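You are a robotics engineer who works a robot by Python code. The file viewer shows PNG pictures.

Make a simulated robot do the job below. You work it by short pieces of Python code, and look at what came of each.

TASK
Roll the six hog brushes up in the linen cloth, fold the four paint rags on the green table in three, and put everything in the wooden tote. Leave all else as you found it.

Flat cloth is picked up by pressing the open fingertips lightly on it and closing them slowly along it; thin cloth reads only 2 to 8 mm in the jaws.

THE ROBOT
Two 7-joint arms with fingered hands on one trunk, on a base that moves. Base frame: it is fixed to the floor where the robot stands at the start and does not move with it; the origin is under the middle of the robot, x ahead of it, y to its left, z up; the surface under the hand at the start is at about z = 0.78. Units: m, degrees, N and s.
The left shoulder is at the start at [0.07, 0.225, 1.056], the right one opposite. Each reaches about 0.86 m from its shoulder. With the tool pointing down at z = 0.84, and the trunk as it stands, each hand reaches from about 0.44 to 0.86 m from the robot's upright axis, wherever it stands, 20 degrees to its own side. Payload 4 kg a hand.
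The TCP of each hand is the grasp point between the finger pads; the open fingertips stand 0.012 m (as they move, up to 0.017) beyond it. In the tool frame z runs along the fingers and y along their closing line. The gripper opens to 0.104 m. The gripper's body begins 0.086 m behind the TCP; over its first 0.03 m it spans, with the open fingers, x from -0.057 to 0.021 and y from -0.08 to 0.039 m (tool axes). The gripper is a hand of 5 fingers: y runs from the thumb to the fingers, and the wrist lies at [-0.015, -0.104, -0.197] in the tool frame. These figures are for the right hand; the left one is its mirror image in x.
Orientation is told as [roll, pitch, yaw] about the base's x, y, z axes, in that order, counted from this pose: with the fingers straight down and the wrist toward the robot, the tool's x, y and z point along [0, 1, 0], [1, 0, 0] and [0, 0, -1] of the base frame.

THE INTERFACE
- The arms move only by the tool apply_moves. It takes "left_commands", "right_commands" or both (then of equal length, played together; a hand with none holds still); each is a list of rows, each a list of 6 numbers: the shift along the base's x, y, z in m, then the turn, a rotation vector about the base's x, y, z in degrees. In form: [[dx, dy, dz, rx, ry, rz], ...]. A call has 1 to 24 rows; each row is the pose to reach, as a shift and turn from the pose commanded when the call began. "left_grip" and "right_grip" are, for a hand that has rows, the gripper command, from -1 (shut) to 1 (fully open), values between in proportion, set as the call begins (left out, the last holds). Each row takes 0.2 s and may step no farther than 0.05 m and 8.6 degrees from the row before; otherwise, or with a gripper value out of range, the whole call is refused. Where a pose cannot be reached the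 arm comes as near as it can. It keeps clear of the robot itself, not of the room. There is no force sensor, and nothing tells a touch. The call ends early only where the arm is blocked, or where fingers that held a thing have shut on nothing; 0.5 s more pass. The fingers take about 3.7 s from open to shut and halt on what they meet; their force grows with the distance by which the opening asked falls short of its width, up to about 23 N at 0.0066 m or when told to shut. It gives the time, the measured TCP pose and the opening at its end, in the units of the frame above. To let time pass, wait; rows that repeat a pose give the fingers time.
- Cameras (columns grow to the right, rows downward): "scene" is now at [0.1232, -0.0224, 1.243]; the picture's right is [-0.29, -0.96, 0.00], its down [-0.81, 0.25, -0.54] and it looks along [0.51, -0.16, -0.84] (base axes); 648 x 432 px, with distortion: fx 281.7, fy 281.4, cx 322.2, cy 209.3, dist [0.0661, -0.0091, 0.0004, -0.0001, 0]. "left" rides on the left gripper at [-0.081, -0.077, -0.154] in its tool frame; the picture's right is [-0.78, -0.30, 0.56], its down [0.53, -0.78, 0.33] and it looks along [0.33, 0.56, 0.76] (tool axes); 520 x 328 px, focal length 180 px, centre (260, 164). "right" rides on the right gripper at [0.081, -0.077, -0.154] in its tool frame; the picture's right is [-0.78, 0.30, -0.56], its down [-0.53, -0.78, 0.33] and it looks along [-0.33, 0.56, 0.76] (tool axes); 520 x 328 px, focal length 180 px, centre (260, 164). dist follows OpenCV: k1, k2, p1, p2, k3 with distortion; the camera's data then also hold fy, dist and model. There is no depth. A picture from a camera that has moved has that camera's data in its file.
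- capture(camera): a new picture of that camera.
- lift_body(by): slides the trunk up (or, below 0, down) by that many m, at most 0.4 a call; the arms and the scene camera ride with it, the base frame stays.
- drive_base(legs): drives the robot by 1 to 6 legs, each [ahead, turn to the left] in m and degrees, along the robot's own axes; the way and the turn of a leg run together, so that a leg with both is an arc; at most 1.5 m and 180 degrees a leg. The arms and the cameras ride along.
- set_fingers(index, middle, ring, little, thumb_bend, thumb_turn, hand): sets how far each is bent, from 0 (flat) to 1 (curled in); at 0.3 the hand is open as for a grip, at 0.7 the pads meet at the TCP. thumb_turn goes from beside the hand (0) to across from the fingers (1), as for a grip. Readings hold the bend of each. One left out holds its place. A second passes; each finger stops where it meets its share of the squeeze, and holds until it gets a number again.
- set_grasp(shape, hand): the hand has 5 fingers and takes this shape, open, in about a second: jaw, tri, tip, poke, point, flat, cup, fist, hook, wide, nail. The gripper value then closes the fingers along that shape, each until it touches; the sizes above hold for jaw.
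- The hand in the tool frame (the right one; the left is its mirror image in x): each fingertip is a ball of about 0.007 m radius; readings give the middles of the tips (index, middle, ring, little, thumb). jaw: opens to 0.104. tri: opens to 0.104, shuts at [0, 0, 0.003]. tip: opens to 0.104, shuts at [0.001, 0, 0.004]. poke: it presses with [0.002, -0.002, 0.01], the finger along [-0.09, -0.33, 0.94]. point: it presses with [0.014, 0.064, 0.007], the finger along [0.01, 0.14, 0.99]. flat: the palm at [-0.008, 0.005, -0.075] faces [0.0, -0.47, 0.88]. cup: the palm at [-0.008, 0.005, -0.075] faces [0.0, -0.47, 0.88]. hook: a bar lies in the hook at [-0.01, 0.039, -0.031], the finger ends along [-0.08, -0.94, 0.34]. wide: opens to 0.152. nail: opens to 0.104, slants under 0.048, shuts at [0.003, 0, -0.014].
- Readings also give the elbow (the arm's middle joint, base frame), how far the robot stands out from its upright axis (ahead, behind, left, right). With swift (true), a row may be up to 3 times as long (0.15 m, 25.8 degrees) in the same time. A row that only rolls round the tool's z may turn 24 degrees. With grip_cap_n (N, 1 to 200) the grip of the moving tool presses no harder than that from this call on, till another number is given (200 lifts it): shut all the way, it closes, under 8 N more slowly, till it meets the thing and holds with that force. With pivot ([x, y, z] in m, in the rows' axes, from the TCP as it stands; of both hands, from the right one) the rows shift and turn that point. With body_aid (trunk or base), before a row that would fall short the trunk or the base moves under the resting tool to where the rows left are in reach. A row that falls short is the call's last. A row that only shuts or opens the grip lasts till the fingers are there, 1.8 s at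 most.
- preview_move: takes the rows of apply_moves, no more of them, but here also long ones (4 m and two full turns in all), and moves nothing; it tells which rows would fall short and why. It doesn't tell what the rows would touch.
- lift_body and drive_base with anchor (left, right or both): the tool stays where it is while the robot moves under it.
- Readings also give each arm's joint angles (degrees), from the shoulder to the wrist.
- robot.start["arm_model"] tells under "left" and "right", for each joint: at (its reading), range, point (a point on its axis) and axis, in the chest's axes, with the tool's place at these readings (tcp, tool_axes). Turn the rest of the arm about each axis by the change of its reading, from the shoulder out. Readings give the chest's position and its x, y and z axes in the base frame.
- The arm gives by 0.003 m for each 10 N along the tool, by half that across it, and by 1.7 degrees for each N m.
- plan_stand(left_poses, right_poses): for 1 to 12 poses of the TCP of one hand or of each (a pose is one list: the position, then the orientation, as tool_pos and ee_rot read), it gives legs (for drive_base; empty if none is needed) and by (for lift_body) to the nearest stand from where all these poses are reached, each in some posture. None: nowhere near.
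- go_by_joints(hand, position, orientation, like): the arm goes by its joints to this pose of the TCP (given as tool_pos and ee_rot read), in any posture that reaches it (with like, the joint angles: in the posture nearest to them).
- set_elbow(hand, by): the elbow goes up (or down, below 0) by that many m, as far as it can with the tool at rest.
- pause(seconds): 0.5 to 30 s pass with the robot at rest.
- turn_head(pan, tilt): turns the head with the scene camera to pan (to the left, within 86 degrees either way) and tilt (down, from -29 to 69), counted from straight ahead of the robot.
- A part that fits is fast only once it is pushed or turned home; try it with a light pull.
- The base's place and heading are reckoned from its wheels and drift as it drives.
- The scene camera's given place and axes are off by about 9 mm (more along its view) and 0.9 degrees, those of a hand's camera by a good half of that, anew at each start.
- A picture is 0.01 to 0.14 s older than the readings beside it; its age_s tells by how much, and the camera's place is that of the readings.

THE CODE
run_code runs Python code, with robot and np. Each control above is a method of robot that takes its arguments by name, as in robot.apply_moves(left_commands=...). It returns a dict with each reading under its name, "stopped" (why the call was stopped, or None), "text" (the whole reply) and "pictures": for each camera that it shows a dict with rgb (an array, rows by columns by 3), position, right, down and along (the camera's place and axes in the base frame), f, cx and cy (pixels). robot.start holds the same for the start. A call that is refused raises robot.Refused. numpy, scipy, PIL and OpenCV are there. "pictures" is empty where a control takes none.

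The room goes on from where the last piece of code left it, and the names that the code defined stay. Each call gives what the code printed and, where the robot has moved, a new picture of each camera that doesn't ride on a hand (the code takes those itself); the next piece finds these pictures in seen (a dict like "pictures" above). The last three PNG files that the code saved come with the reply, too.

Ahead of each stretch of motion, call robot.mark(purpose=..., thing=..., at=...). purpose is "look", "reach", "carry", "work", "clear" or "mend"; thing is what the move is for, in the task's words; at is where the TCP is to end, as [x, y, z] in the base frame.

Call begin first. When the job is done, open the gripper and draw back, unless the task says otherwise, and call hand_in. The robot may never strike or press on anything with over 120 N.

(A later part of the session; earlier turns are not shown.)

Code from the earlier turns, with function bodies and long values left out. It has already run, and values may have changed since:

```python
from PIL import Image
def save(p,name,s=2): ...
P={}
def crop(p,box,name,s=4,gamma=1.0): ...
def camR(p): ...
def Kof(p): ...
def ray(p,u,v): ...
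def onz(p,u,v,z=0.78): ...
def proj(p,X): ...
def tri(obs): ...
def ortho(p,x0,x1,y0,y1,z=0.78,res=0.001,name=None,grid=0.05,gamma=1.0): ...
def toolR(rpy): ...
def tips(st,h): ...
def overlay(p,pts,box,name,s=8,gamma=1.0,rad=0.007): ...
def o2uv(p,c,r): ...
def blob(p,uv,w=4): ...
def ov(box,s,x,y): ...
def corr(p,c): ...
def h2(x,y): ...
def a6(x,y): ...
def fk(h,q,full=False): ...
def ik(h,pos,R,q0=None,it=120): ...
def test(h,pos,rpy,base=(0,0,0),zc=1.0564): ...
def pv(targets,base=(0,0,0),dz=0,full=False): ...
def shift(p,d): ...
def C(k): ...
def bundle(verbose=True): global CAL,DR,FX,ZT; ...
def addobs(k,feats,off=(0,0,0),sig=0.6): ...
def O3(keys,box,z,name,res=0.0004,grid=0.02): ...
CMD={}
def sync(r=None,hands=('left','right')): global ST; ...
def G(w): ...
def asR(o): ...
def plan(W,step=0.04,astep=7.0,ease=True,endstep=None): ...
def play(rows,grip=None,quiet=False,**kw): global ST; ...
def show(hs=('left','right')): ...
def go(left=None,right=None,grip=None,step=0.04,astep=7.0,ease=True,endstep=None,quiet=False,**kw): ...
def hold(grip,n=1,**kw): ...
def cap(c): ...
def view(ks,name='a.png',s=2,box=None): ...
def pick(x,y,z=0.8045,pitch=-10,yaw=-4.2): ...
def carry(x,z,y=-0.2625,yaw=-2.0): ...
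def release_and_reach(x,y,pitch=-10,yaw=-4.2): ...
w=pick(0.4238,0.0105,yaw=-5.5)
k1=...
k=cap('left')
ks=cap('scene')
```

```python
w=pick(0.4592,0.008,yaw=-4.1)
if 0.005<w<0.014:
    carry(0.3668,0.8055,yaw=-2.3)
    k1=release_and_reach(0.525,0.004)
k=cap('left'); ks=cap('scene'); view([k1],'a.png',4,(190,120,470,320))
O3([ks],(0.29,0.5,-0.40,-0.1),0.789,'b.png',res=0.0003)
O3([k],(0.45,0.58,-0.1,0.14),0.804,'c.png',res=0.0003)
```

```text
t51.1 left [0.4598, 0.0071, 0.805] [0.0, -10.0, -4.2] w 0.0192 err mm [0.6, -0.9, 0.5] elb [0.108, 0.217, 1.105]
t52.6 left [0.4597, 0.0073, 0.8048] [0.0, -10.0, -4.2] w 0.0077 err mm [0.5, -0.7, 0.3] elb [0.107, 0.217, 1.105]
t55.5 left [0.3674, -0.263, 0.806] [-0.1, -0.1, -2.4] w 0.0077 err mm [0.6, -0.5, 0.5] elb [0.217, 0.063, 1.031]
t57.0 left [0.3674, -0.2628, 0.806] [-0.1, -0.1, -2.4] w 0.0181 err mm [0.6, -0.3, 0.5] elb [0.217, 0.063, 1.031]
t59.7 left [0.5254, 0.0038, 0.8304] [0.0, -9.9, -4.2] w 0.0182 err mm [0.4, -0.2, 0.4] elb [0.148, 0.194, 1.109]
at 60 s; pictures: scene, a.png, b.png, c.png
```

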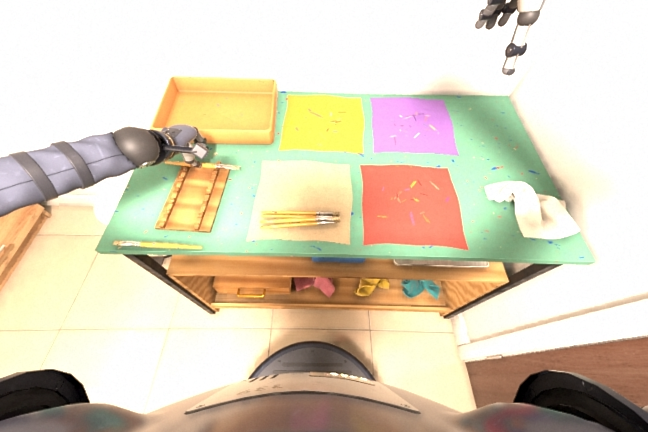

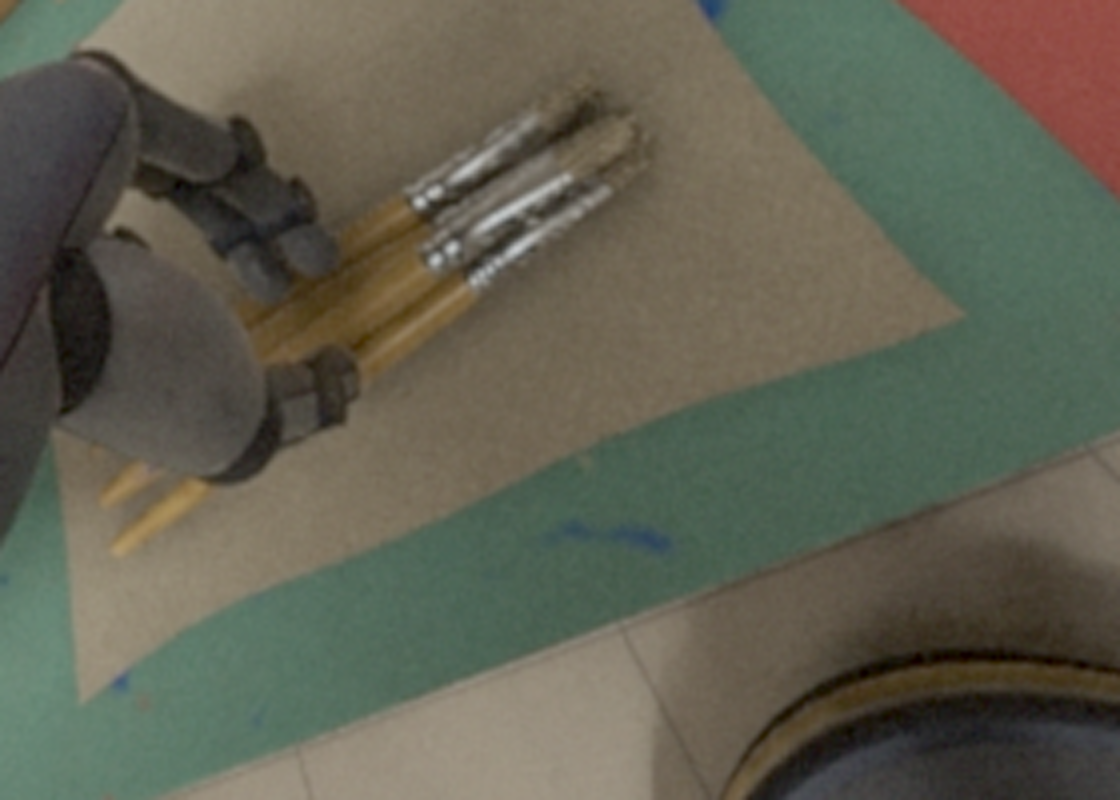

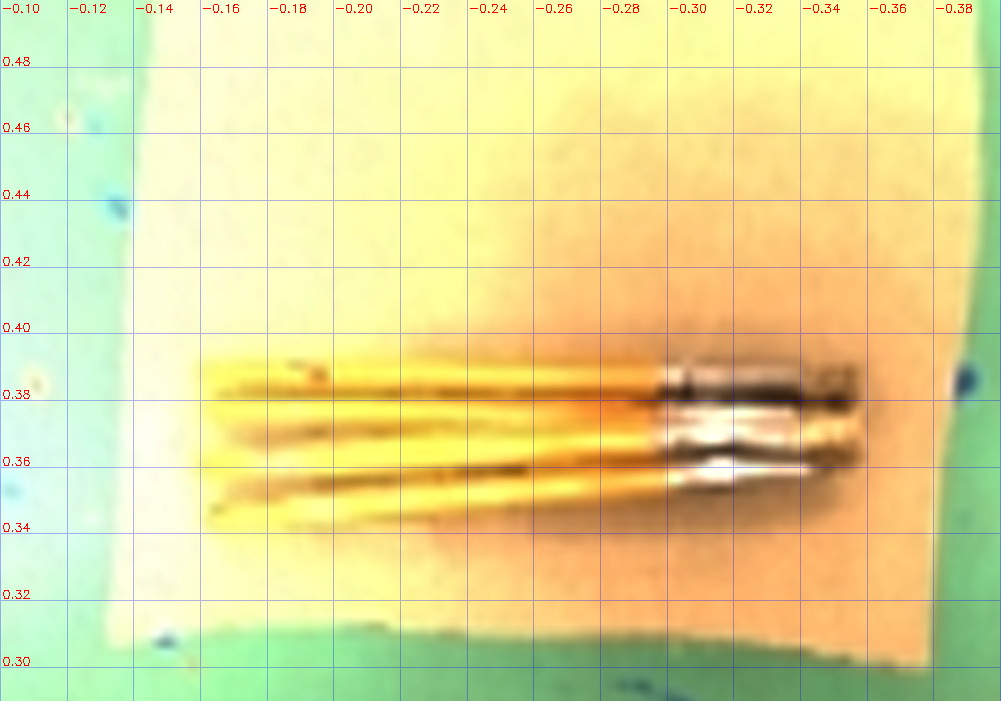

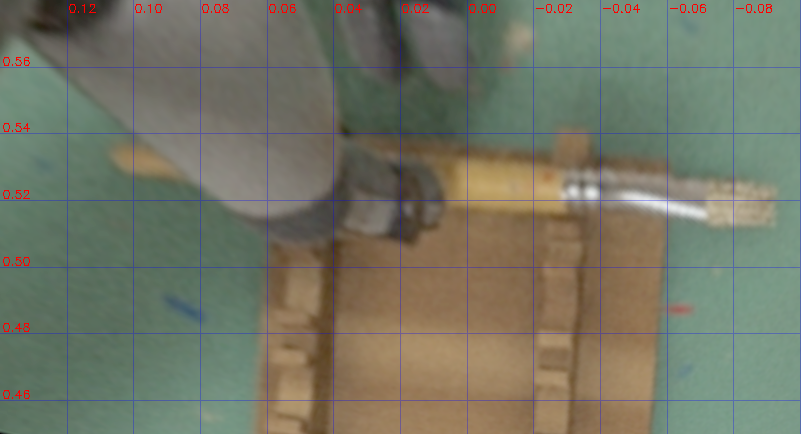

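```python
w=pick(0.525,0.004,yaw=-4.0)
if 0.005<w<0.014:
    carry(0.3815,0.8075,yaw=-2.8)
    p=CMD['left'][0]
    robot.mark(purpose='clear',thing='hog brush',at=[0.3815,-0.2625,0.835])
    hold({'left':G(0.021)})
    k1=cap('left')
    robot.mark(purpose='reach',thing='hog brush',at=[0.301,0.07,0.792])
    go(left=[([p[0],p[1],p[2]+0.028],CMD['left'][1]),([0.365,-0.19,0.858],[0,0,-3]),([0.306,0.03,0.85],[0,0,-4]),([0.3012,0.069,0.815],[0,0,-4])])
k=cap('left'); ks=cap('scene'); view([k],'a.png',2)
O3([ks],(0.29,0.5,-0.40,-0.1),0.789,'b.png',res=0.0003)
O3([k,ks],(0.25,0.36,-0.06,0.19),0.787,'c.png',res=0.0003)
```

```text
t60.6 left [0.5255, 0.0031, 0.8047] [0.0, -9.9, -4.1] w 0.0182 err mm [0.5, -0.9, 0.2] elb [0.149, 0.188, 1.095]
t61.9 left [0.5254, 0.0033, 0.8048] [0.0, -9.9, -4.1] w 0.0074 err mm [0.4, -0.7, 0.3] elb [0.149, 0.188, 1.095]
t64.6 left [0.3814, -0.2632, 0.8081] [-0.1, 0.1, -2.9] w 0.0 err mm [-0.1, -0.7, 0.6] elb [0.223, 0.061, 1.039]
t66.2 left [0.3817, -0.2631, 0.8083] [-0.1, 0.1, -2.9] w 0.0202 err mm [0.2, -0.6, 0.8] elb [0.223, 0.062, 1.039]
t69.1 left [0.3008, 0.0685, 0.8158] [-0.3, -0.1, -3.9] w 0.0203 err mm [-0.4, -0.5, 0.8] elb [0.001, 0.263, 1.181]
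at 69 s; pictures: scene, a.png, b.png, c.png
```

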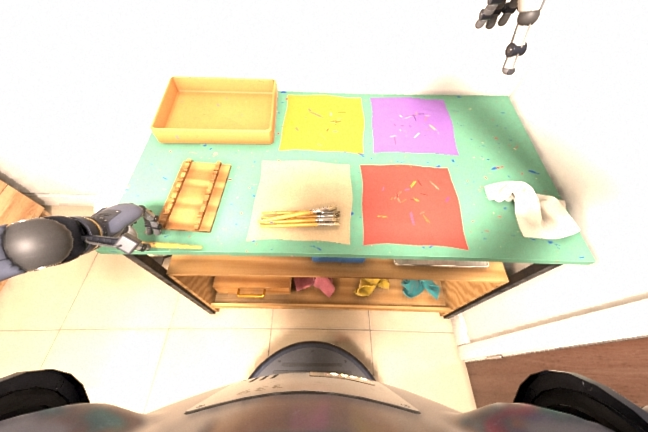

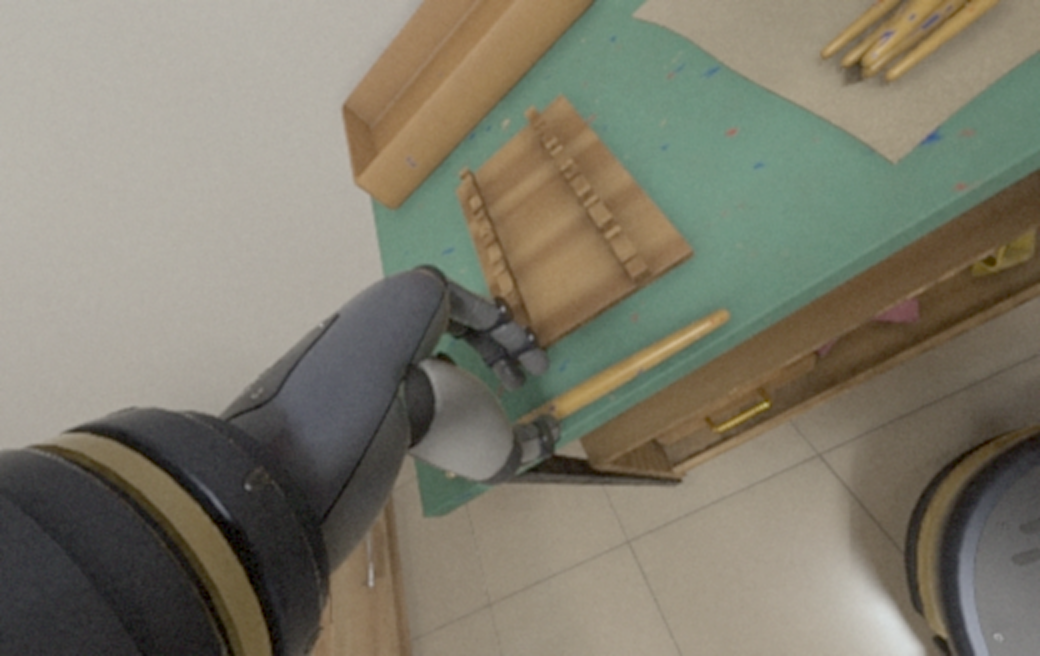

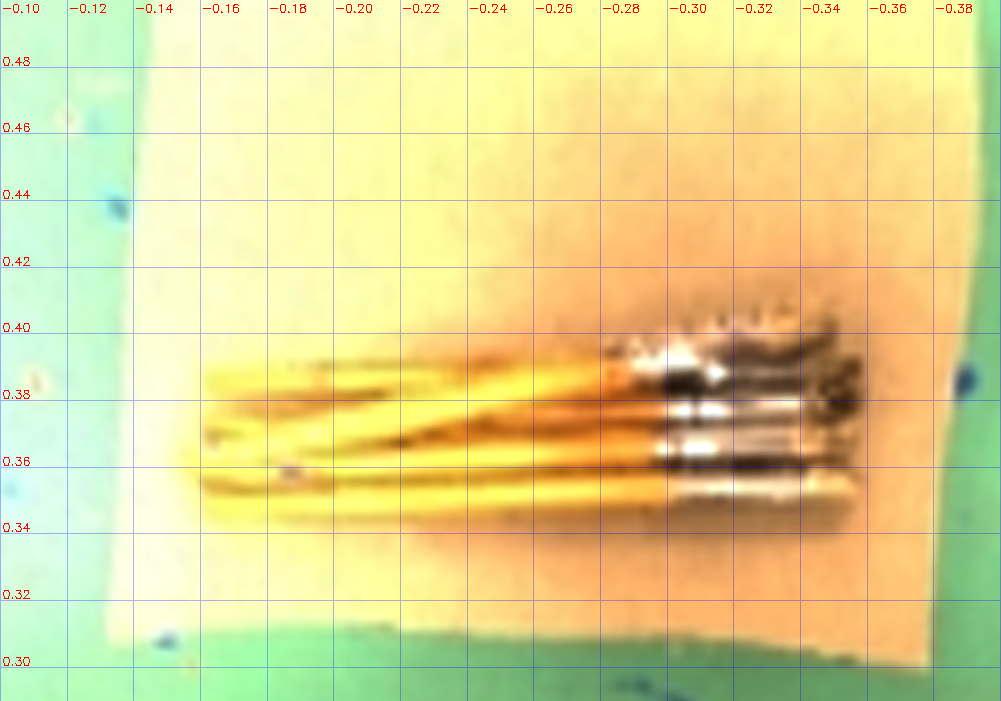

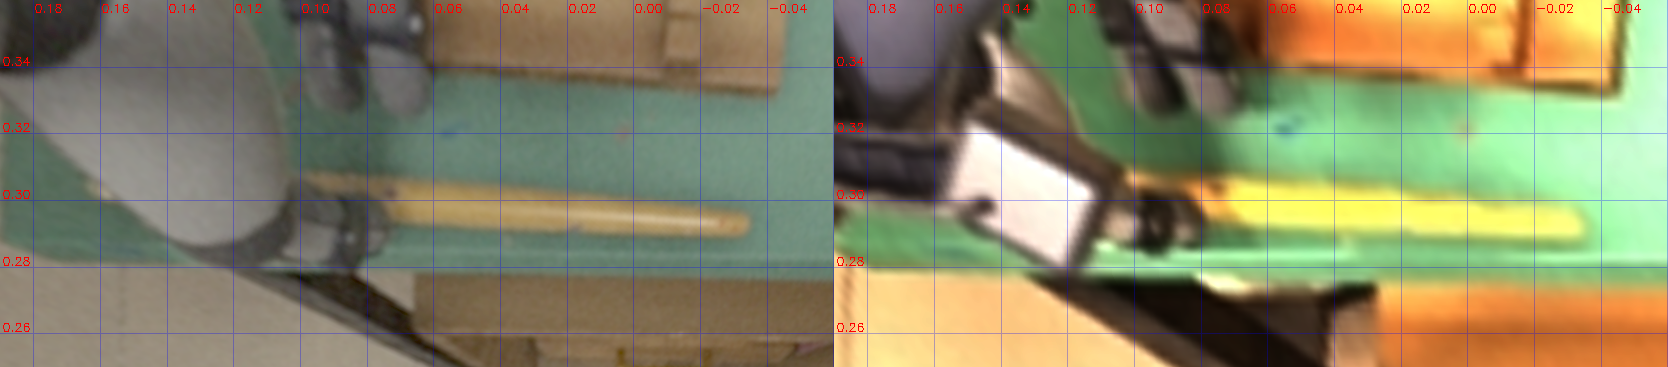

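```python
r=go(left=[([0.3012,0.069,0.7915],[0,0,-4])],step=0.012,endstep=0.004)
print(r['left_fingertips'])
r=hold({'left':-1},grip_cap_n=6); print(r['left_fingertips'])
robot.mark(purpose='carry',thing='hog brush',at=[0.36,-0.254,0.81])
go(left=[([0.303,0.069,0.812],[0,0,-4])],step=0.008)
k=cap('left'); ks=cap('scene'); view([k],'a.png',2)
O3([k,ks],(0.25,0.36,-0.06,0.19),0.807,'c.png',res=0.0003)
```

```text
t70.9 left [0.3017, 0.0684, 0.7918] [-0.2, -0.2, -3.9] w 0.0221 err mm [0.5, -0.6, 0.3] elb [0.01, 0.261, 1.169]
[[-0.0093, 0.0169, 0.0032], [0.0085, 0.0171, 0.0046], [0.0251, -0.0073, -0.057], [0.0372, -0.0077, -0.0617], [-0.0003, -0.0185, 0.0036]]
t72.6 left [0.3014, 0.0691, 0.7923] [-0.2, -0.2, -3.9] w 0.0072 err mm [0.2, 0.1, 0.8] elb [0.01, 0.261, 1.17]
[[-0.0093, 0.0097, 0.0046], [0.0091, 0.0085, 0.0034], [0.0236, -0.0074, -0.0595], [0.036, -0.0067, -0.0647], [-0.0004, -0.0128, 0.0028]]
t74.1 left [0.3026, 0.0691, 0.812] [-0.2, -0.1, -3.9] w 0.0048 err mm [-0.4, 0.1, 0.0] elb [0.003, 0.263, 1.179]
at 74 s; pictures: scene, a.png, c.png
```

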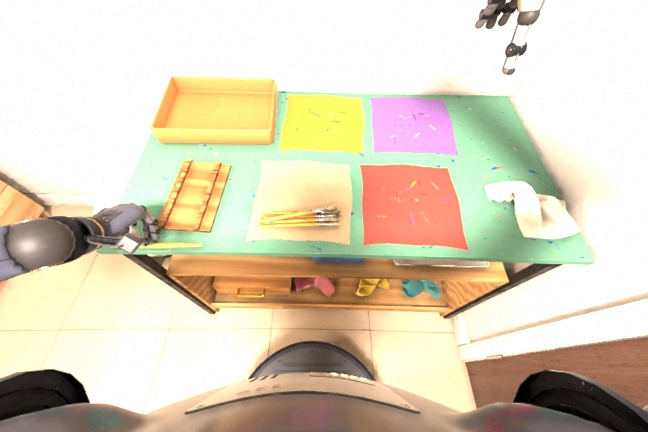

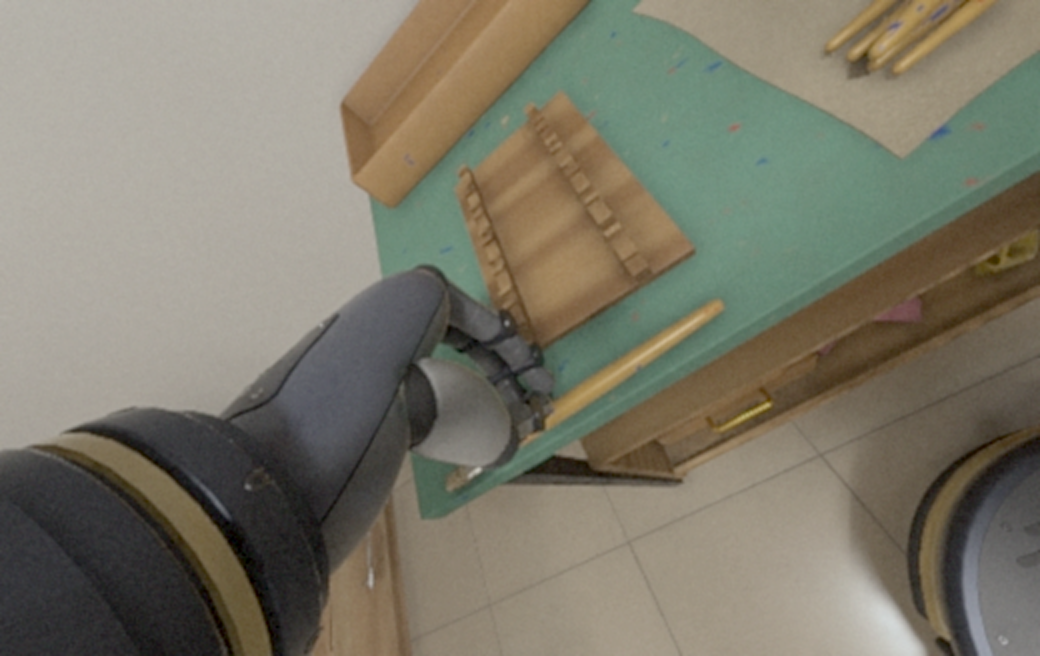

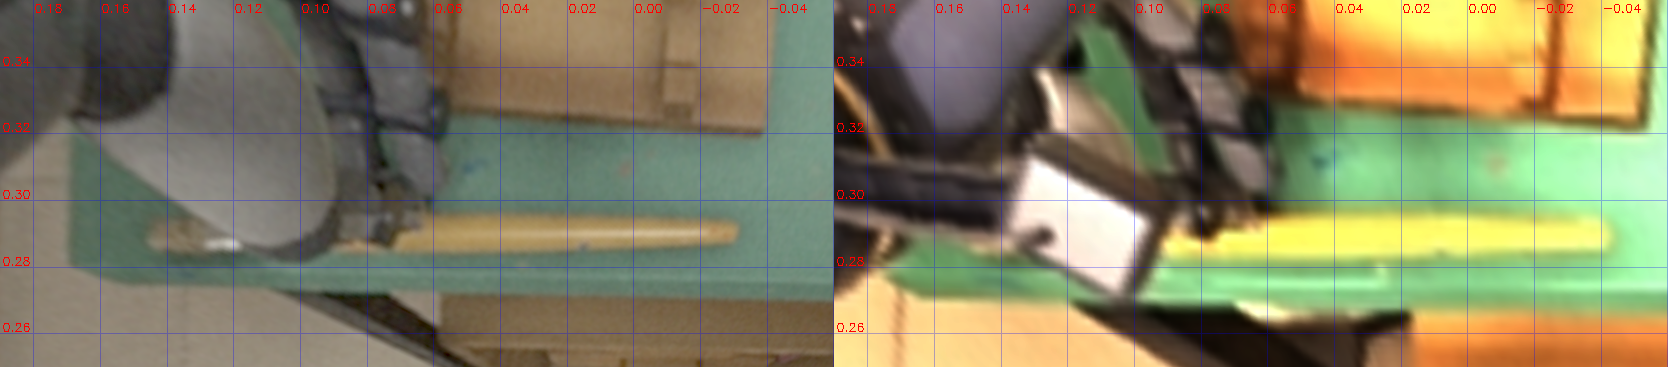

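```python
robot.mark(purpose='mend',thing='hog brush',at=[0.30,0.07,0.785])
O3([k,ks],(0.25,0.36,-0.06,0.19),0.787,'c.png',res=0.0003)
go(left=[([0.301,0.070,0.822],[0,0,-1])],step=0.02)
r=robot.set_grasp(shape='nail',hand='left'); ST=r
print(r['left_fingertips'],r['left_grip_width'])
r=hold({'left':G(0.022)})
print(r['left_fingertips'],r['left_grip_width'])
k=cap('left'); overlay(C(k),tips(ST,'left'),(180,100,400,280),'a.png',5,0.6);
```

```text
STOPPED stopped in row 1 (left hand): the held thing left the tool; the commanded pose is now the measured one
t74.9 left [0.3022, 0.069, 0.8172] [-0.2, -0.2, -2.9] w 0.0 err mm [0.0, 0.0, 0.0] elb [0.001, 0.263, 1.181]
[[-0.001, 0.0574, 0.0032], [0.009, -0.0051, -0.0465], [0.0241, -0.0077, -0.0567], [0.0369, -0.0079, -0.063], [0.0, -0.0568, 0.0026]] 0.0922
t78.1 left [0.3022, 0.0691, 0.8169] [-0.2, -0.1, -2.9] w 0.0227 err mm [0.0, 0.1, -0.3] elb [0.002, 0.263, 1.181]
[[-0.0028, 0.018, -0.0135], [0.0087, -0.0037, -0.0483], [0.0251, -0.0073, -0.054], [0.0353, -0.0078, -0.0616], [-0.0025, -0.0191, -0.0147]] 0.0227
at 78 s; pictures: scene, c.png, a.png
```

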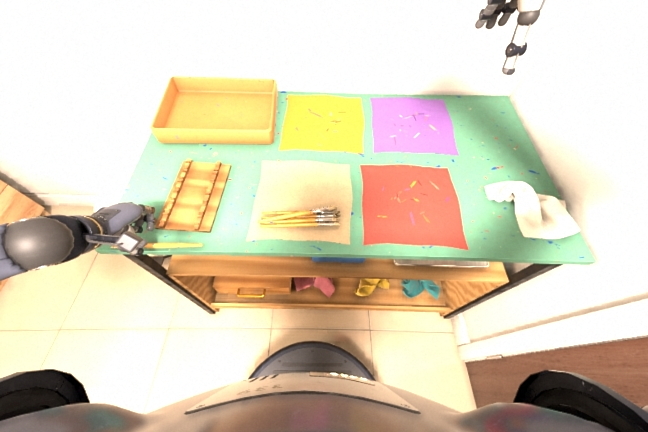

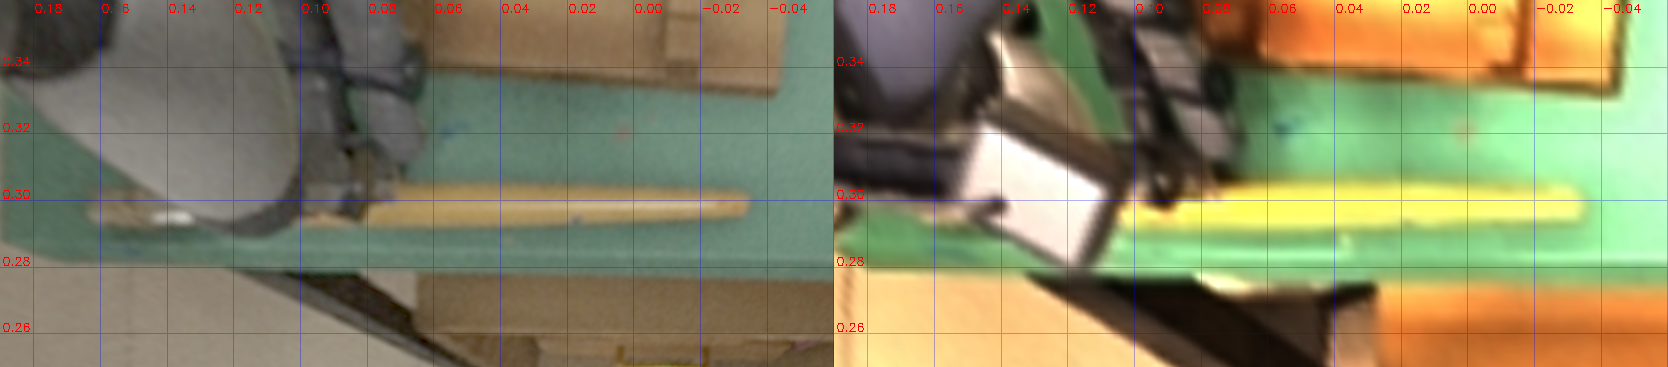

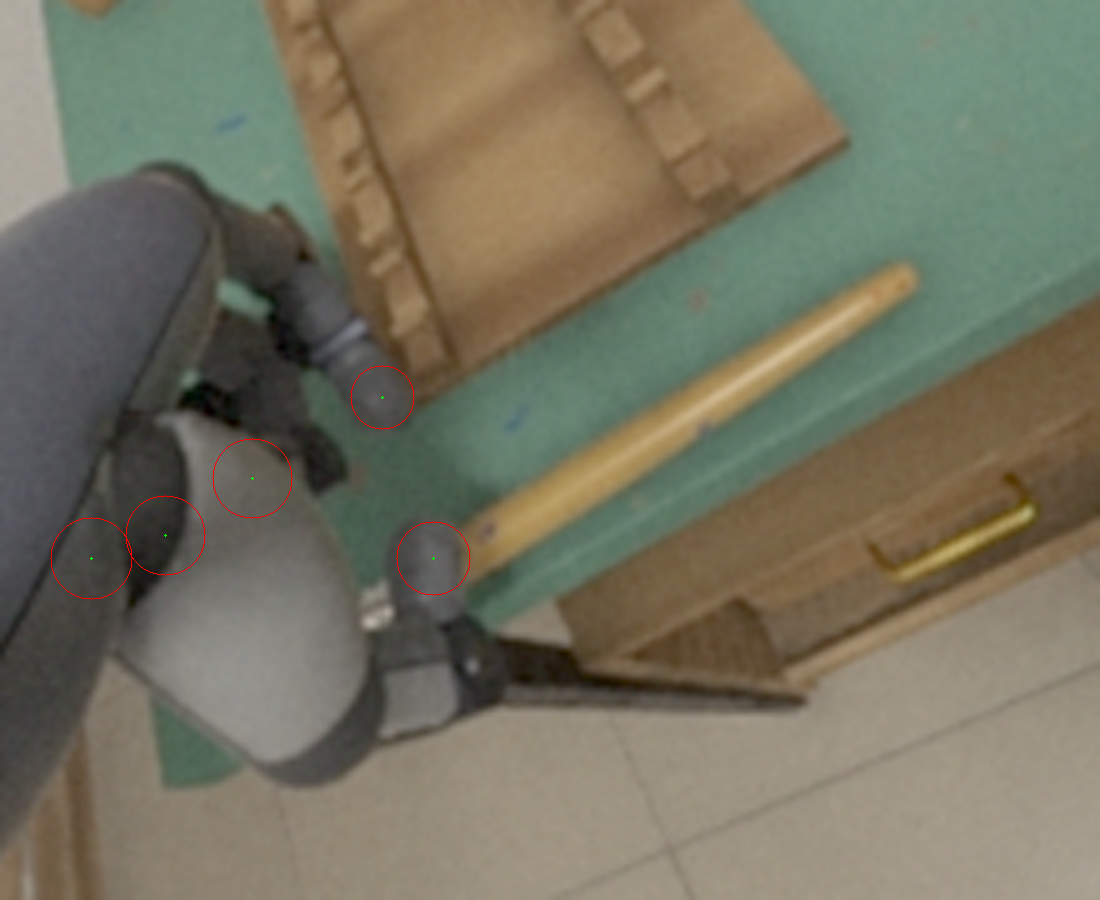

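```python
r=go(left=[([0.3018,0.074,0.795],[0,0,0]),([0.3018,0.074,0.7738],[0,0,0])],step=0.015,endstep=0.003)
print(r['left_fingertips'])
k=cap('left'); overlay(C(k),tips(ST,'left'),(180,100,400,280),'a.png',5,0.6);
```

```text
t79.6 left [0.3025, 0.075, 0.7739] [-0.3, -0.4, 0.0] w 0.0208 err mm [0.7, 1.0, 0.1] elb [0.016, 0.259, 1.159]
[[-0.0019, 0.0185, -0.0125], [0.0098, -0.0043, -0.0462], [0.0251, -0.0073, -0.054], [0.0353, -0.0078, -0.0616], [-0.0025, -0.0191, -0.0147]]
at 80 s; pictures: scene, a.png
```

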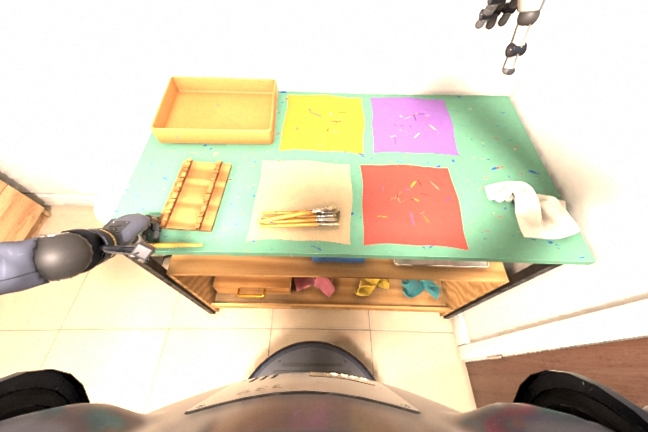

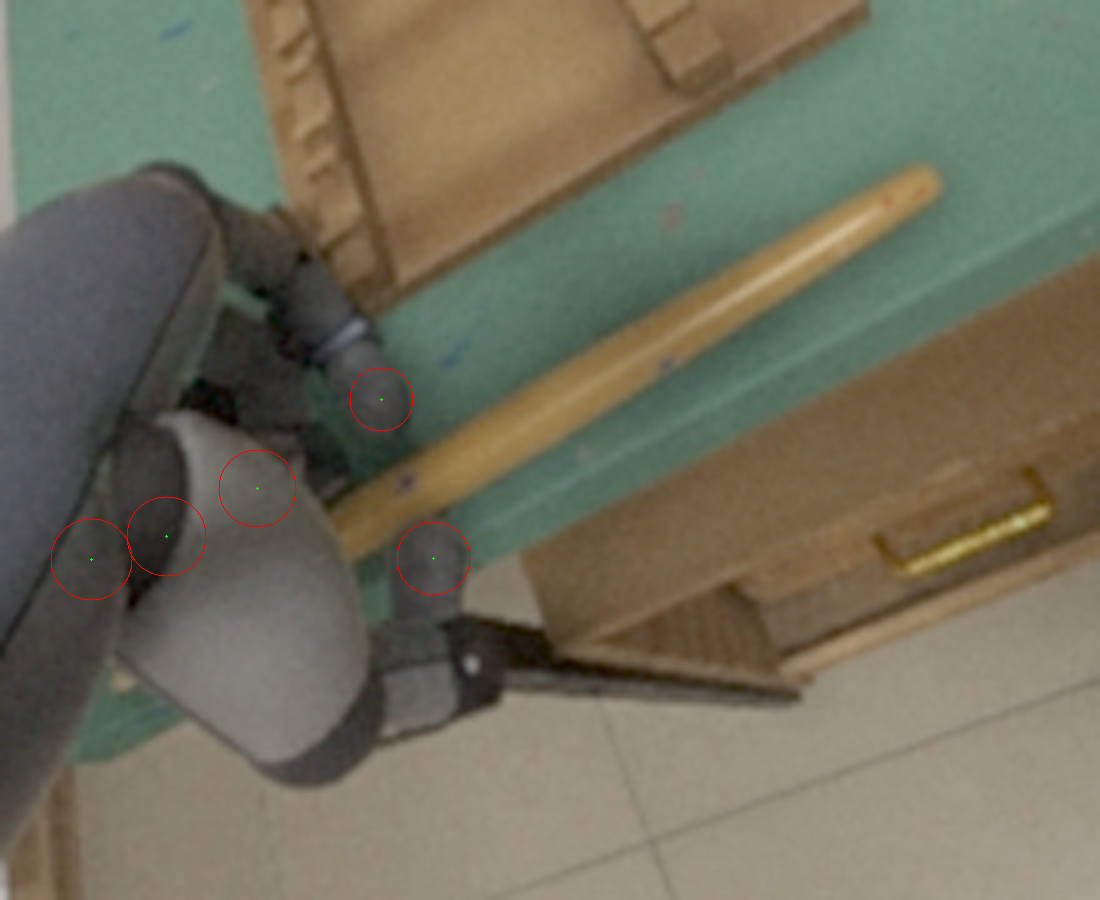

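```python
r=play({'left':np.array([[0,0,-0.0012,0,0,0]])})
r=hold({'left':-1},grip_cap_n=5); print(r['left_fingertips'])
robot.mark(purpose='carry',thing='hog brush',at=[0.36,-0.254,0.80])
r=go(left=[([0.304,0.074,0.796],[0,0,0])],step=0.008,ease=False)
print(r['left_fingertips'])
k=cap('left'); ks=cap('scene'); view([k],'a.png',2)
O3([k,ks],(0.25,0.36,-0.06,0.19),0.810,'c.png',res=0.0003)
```

```text
t80.1 left [0.3023, 0.0743, 0.7732] [-0.3, -0.3, -0.1] w 0.0222 err mm [0.5, 0.3, 0.6] elb [0.017, 0.259, 1.158]
t81.6 left [0.3021, 0.0735, 0.773] [-0.3, -0.1, -0.2] w 0.0091 err mm [0.3, -0.5, 0.4] elb [0.017, 0.259, 1.158]
[[-0.0037, 0.0095, -0.0139], [0.0087, -0.0028, -0.0509], [0.0253, -0.0064, -0.0591], [0.0362, -0.0077, -0.0652], [-0.0031, -0.0131, -0.017]]
t82.7 left [0.3037, 0.0738, 0.7962] [-0.1, -0.1, -0.2] w 0.0074 err mm [-0.3, -0.2, 0.2] elb [0.009, 0.261, 1.17]
[[-0.0029, 0.0103, -0.0137], [0.0096, -0.0016, -0.0574], [0.025, -0.0066, -0.0642], [0.036, -0.0062, -0.0684], [-0.0015, -0.0135, -0.0161]]
at 83 s; pictures: scene, a.png, c.png
```

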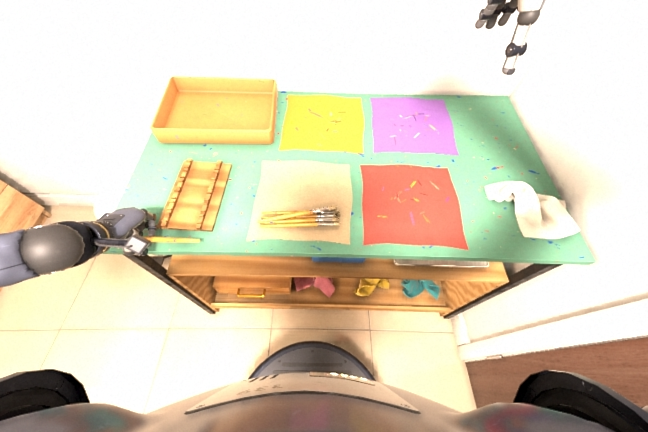

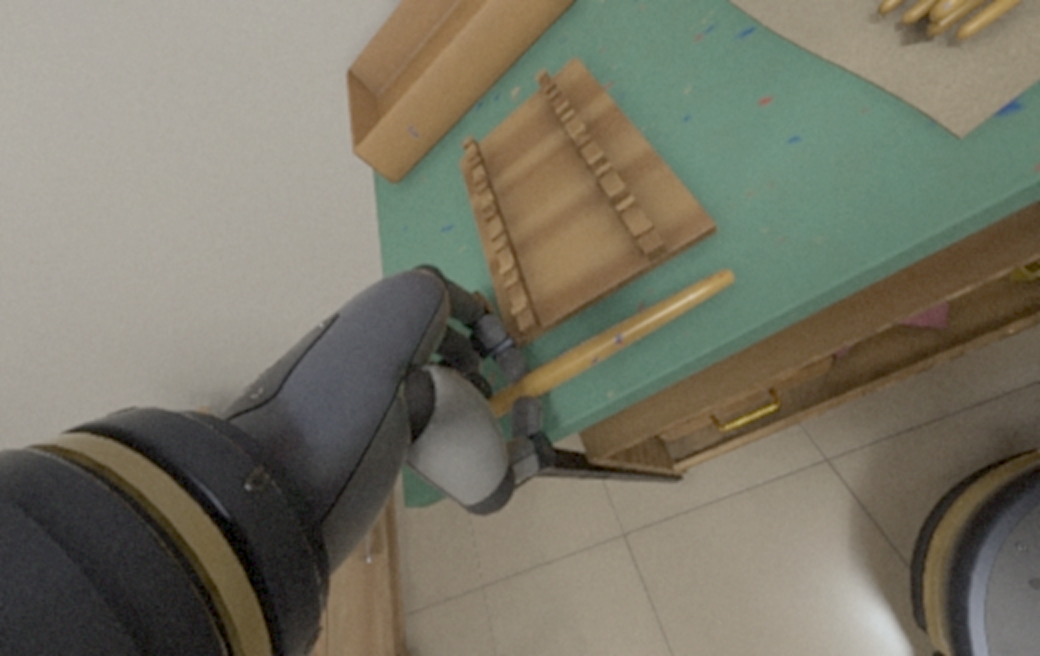

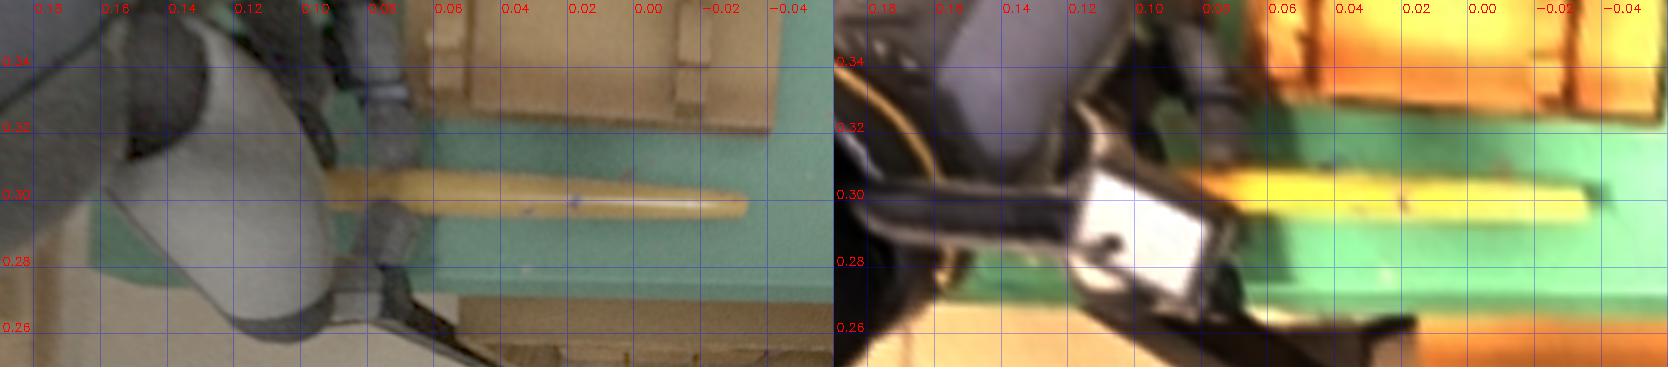

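```python
r=go(left=[([0.315,0.06,0.822],[0,0,0]),([0.345,-0.05,0.835],[0,0,2]),([0.368,-0.23,0.828],[0,0,7]),([0.369,-0.249,0.800],[0,0,7])],step=0.025,endstep=0.005)
k=cap('left'); view([k],'a.png',4,(190,120,470,320))
```

```text
t86.5 left [0.3691, -0.2495, 0.7994] [0.1, 0.2, 6.7] w 0.0082 err mm [0.1, -0.5, -0.6] elb [0.209, 0.058, 1.018]
at 87 s; pictures: scene, a.png
```

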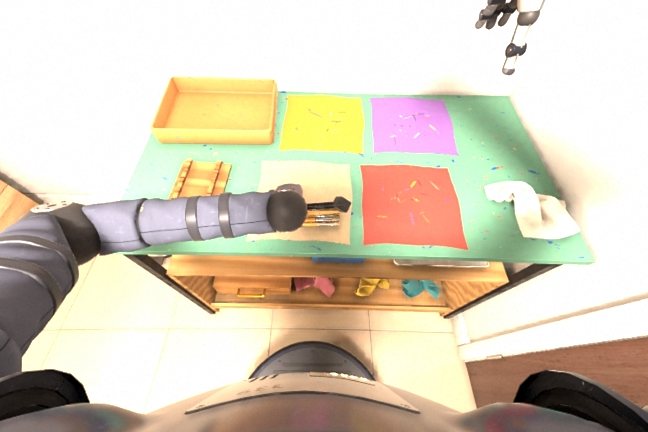

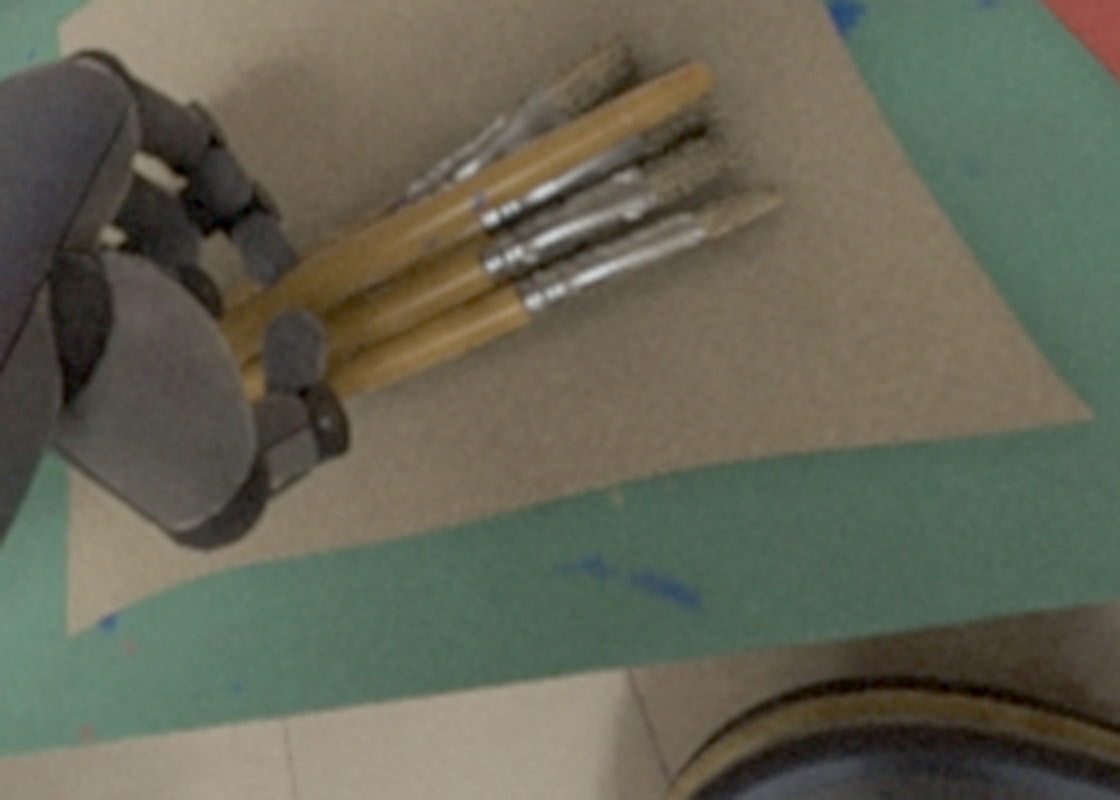

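```python
robot.mark(purpose='clear',thing='hog brush',at=[0.355,-0.2,0.85])
hold({'left':G(0.024)})
go(left=[([0.368,-0.247,0.83],[0,0,6]),([0.35,-0.17,0.87],[0,0,0])])
robot.mark(purpose='reach',thing='linen cloth',at=[0.338,-0.143,0.791])
ST=robot.set_grasp(shape='tip',hand='left'); ST=robot.set_grasp(shape='tip',hand='right')
r=go(left=[([0.342,-0.148,0.855],[0,0,-2]),([0.338,-0.143,0.825],[0,0,-3])],right=[([0.345,-0.40,0.93],[0,0,-1]),([0.330,-0.370,0.825],[0,0,-1])],grip={'left':G(0.03),'right':G(0.03)},grip_cap_n=200)
print(r['left_fingertips'],r['right_fingertips'])
kl,kr=cap('left'),cap('right'); view([kl,kr],'a.png',2)
O3([kl,kr],(0.28,0.46,-0.42,-0.1),0.783,'b.png',res=0.0004)
```

```text
t88.0 left [0.369, -0.2494, 0.7997] [0.1, 0.2, 6.7] w 0.0246 err mm [0.0, -0.4, -0.3] elb [0.209, 0.058, 1.018]
t89.5 left [0.3492, -0.1701, 0.8697] [-0.2, 0.2, 0.1] w 0.0246 err mm [-0.8, -0.1, -0.3] elb [0.178, 0.148, 1.068]
t94.3 left [0.3383, -0.1425, 0.8247] [0.1, 0.3, -2.9] w 0.0282 err mm [0.3, 0.5, -0.3] elb [0.149, 0.173, 1.066]
t94.3 right [0.33, -0.3695, 0.8246] [0.0, 0.0, -0.8] w 0.0285 err mm [0.0, 0.5, -0.4] elb [0.159, -0.6859, 1.005]
[[0.0003, 0.0208, 0.0042], [0.0081, -0.0028, -0.0471], [0.0252, -0.0069, -0.0554], [0.0371, -0.0084, -0.0613], [-0.0001, -0.0223, 0.0029]] [[0.0007, 0.0207, 0.0047], [-0.0096, -0.0045, -0.0463], [-0.0253, -0.007, -0.055], [-0.0373, -0.0077, -0.0613], [-0.0004, -0.0228, 0.0031]]
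at 94 s; pictures: scene, b.png
```

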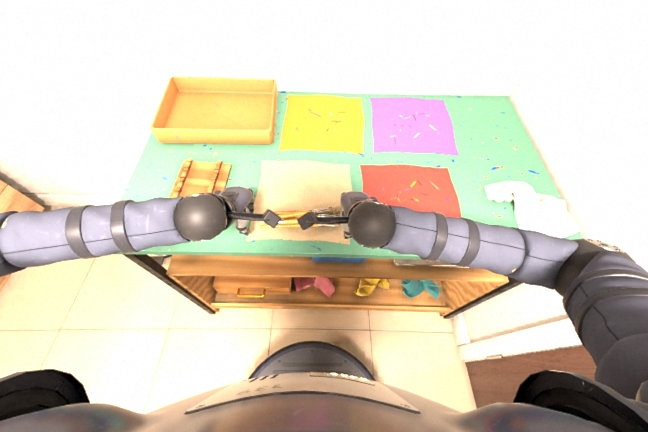

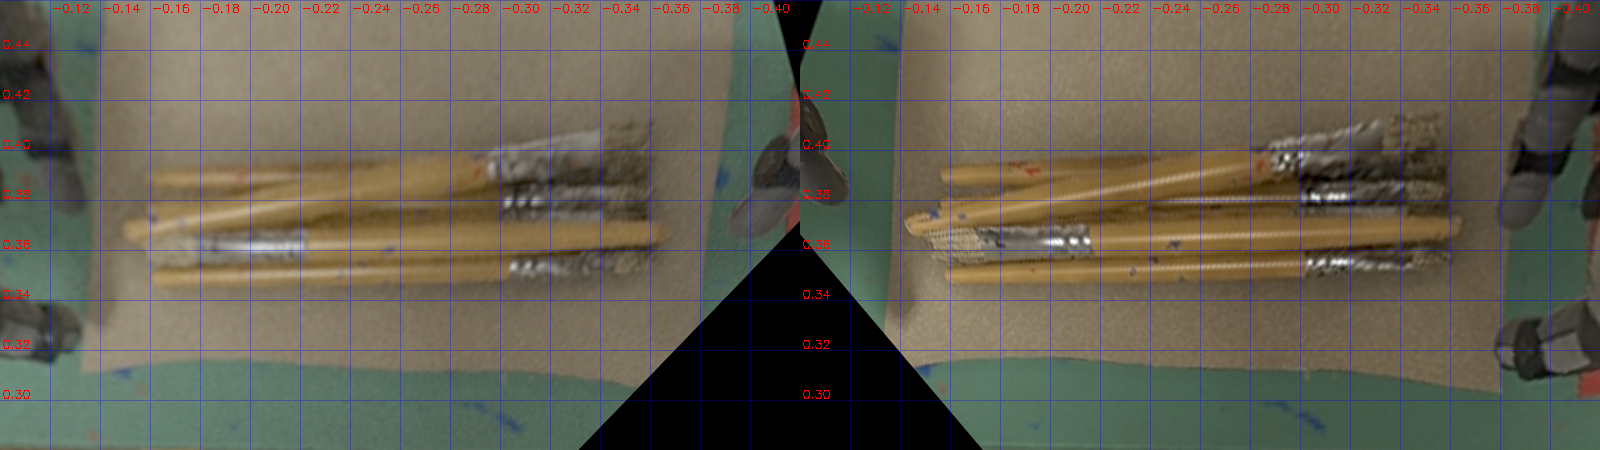

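```python
r=go(left=[([0.3385,-0.143,0.7912],[0,-2,-3])],right=[([0.3305,-0.370,0.7912],[0,-2,-1])],step=0.015,endstep=0.003)
print(r['left_fingertips'][0],r['left_fingertips'][4],r['right_fingertips'][0],r['right_fingertips'][4])
robot.mark(purpose='work',thing='linen cloth',at=[0.34,-0.143,0.815])
r=hold({'left':-1,'right':-1},grip_cap_n=15)
print(r['left_fingertips'][0],r['left_fingertips'][4],r['right_fingertips'][0],r['right_fingertips'][4])
kl,kr=cap('left'),cap('right'); view([kl,kr],'a.png',2)
```

```text
t95.5 left [0.3382, -0.1432, 0.7933] [0.2, -1.9, -3.0] w 0.0285 err mm [-0.3, -0.2, 2.1] elb [0.141, 0.168, 1.05]
t95.5 right [0.33, -0.3694, 0.7935] [0.0, -2.1, -0.7] w 0.0288 err mm [-0.5, 0.6, 2.3] elb [0.147, -0.685, 0.993]
[0.0003, 0.0208, 0.0042] [-0.0001, -0.0223, 0.0029] [0.0007, 0.0207, 0.0047] [-0.0004, -0.0228, 0.0031]
t97.8 left [0.3369, -0.144, 0.7931] [0.1, -1.8, -3.0] w 0.0 err mm [-1.6, -1.0, 1.9] elb [0.141, 0.168, 1.049]
t97.8 right [0.3289, -0.3688, 0.793] [0.1, -2.0, -0.7] w 0.0 err mm [-1.6, 1.2, 1.8] elb [0.146, -0.685, 0.993]
[-0.0023, 0.0017, 0.0031] [0.0007, -0.0057, 0.0033] [0.0044, -0.0075, 0.0017] [-0.0008, -0.0148, 0.0031]
at 98 s; pictures: scene
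```

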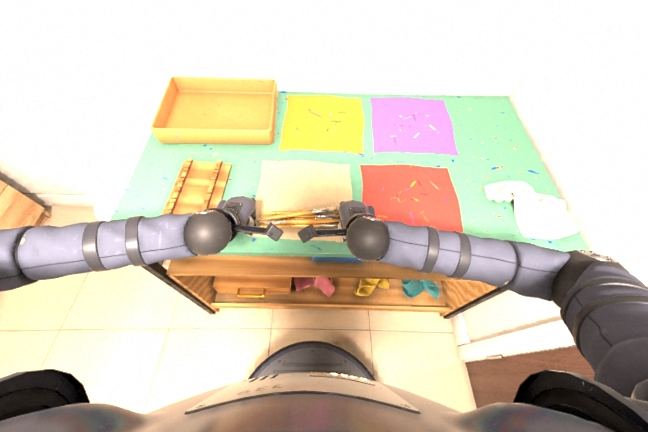

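```python
def near(name='a.png',s=4):
    kl,kr=cap('left'),cap('right')
    a=overlay(P[kl],[],(190,110,420,310),None,s,0.6); b=overlay(P[kr],[],(100,110,330,310),None,s,0.75)
    Image.fromarray(np.hstack([a,b])).save(name); return kl,kr
kl,kr=near()
view([kl,kr],'b.png',1.8)
```

```text
at 98 s; pictures: a.png, b.png
```

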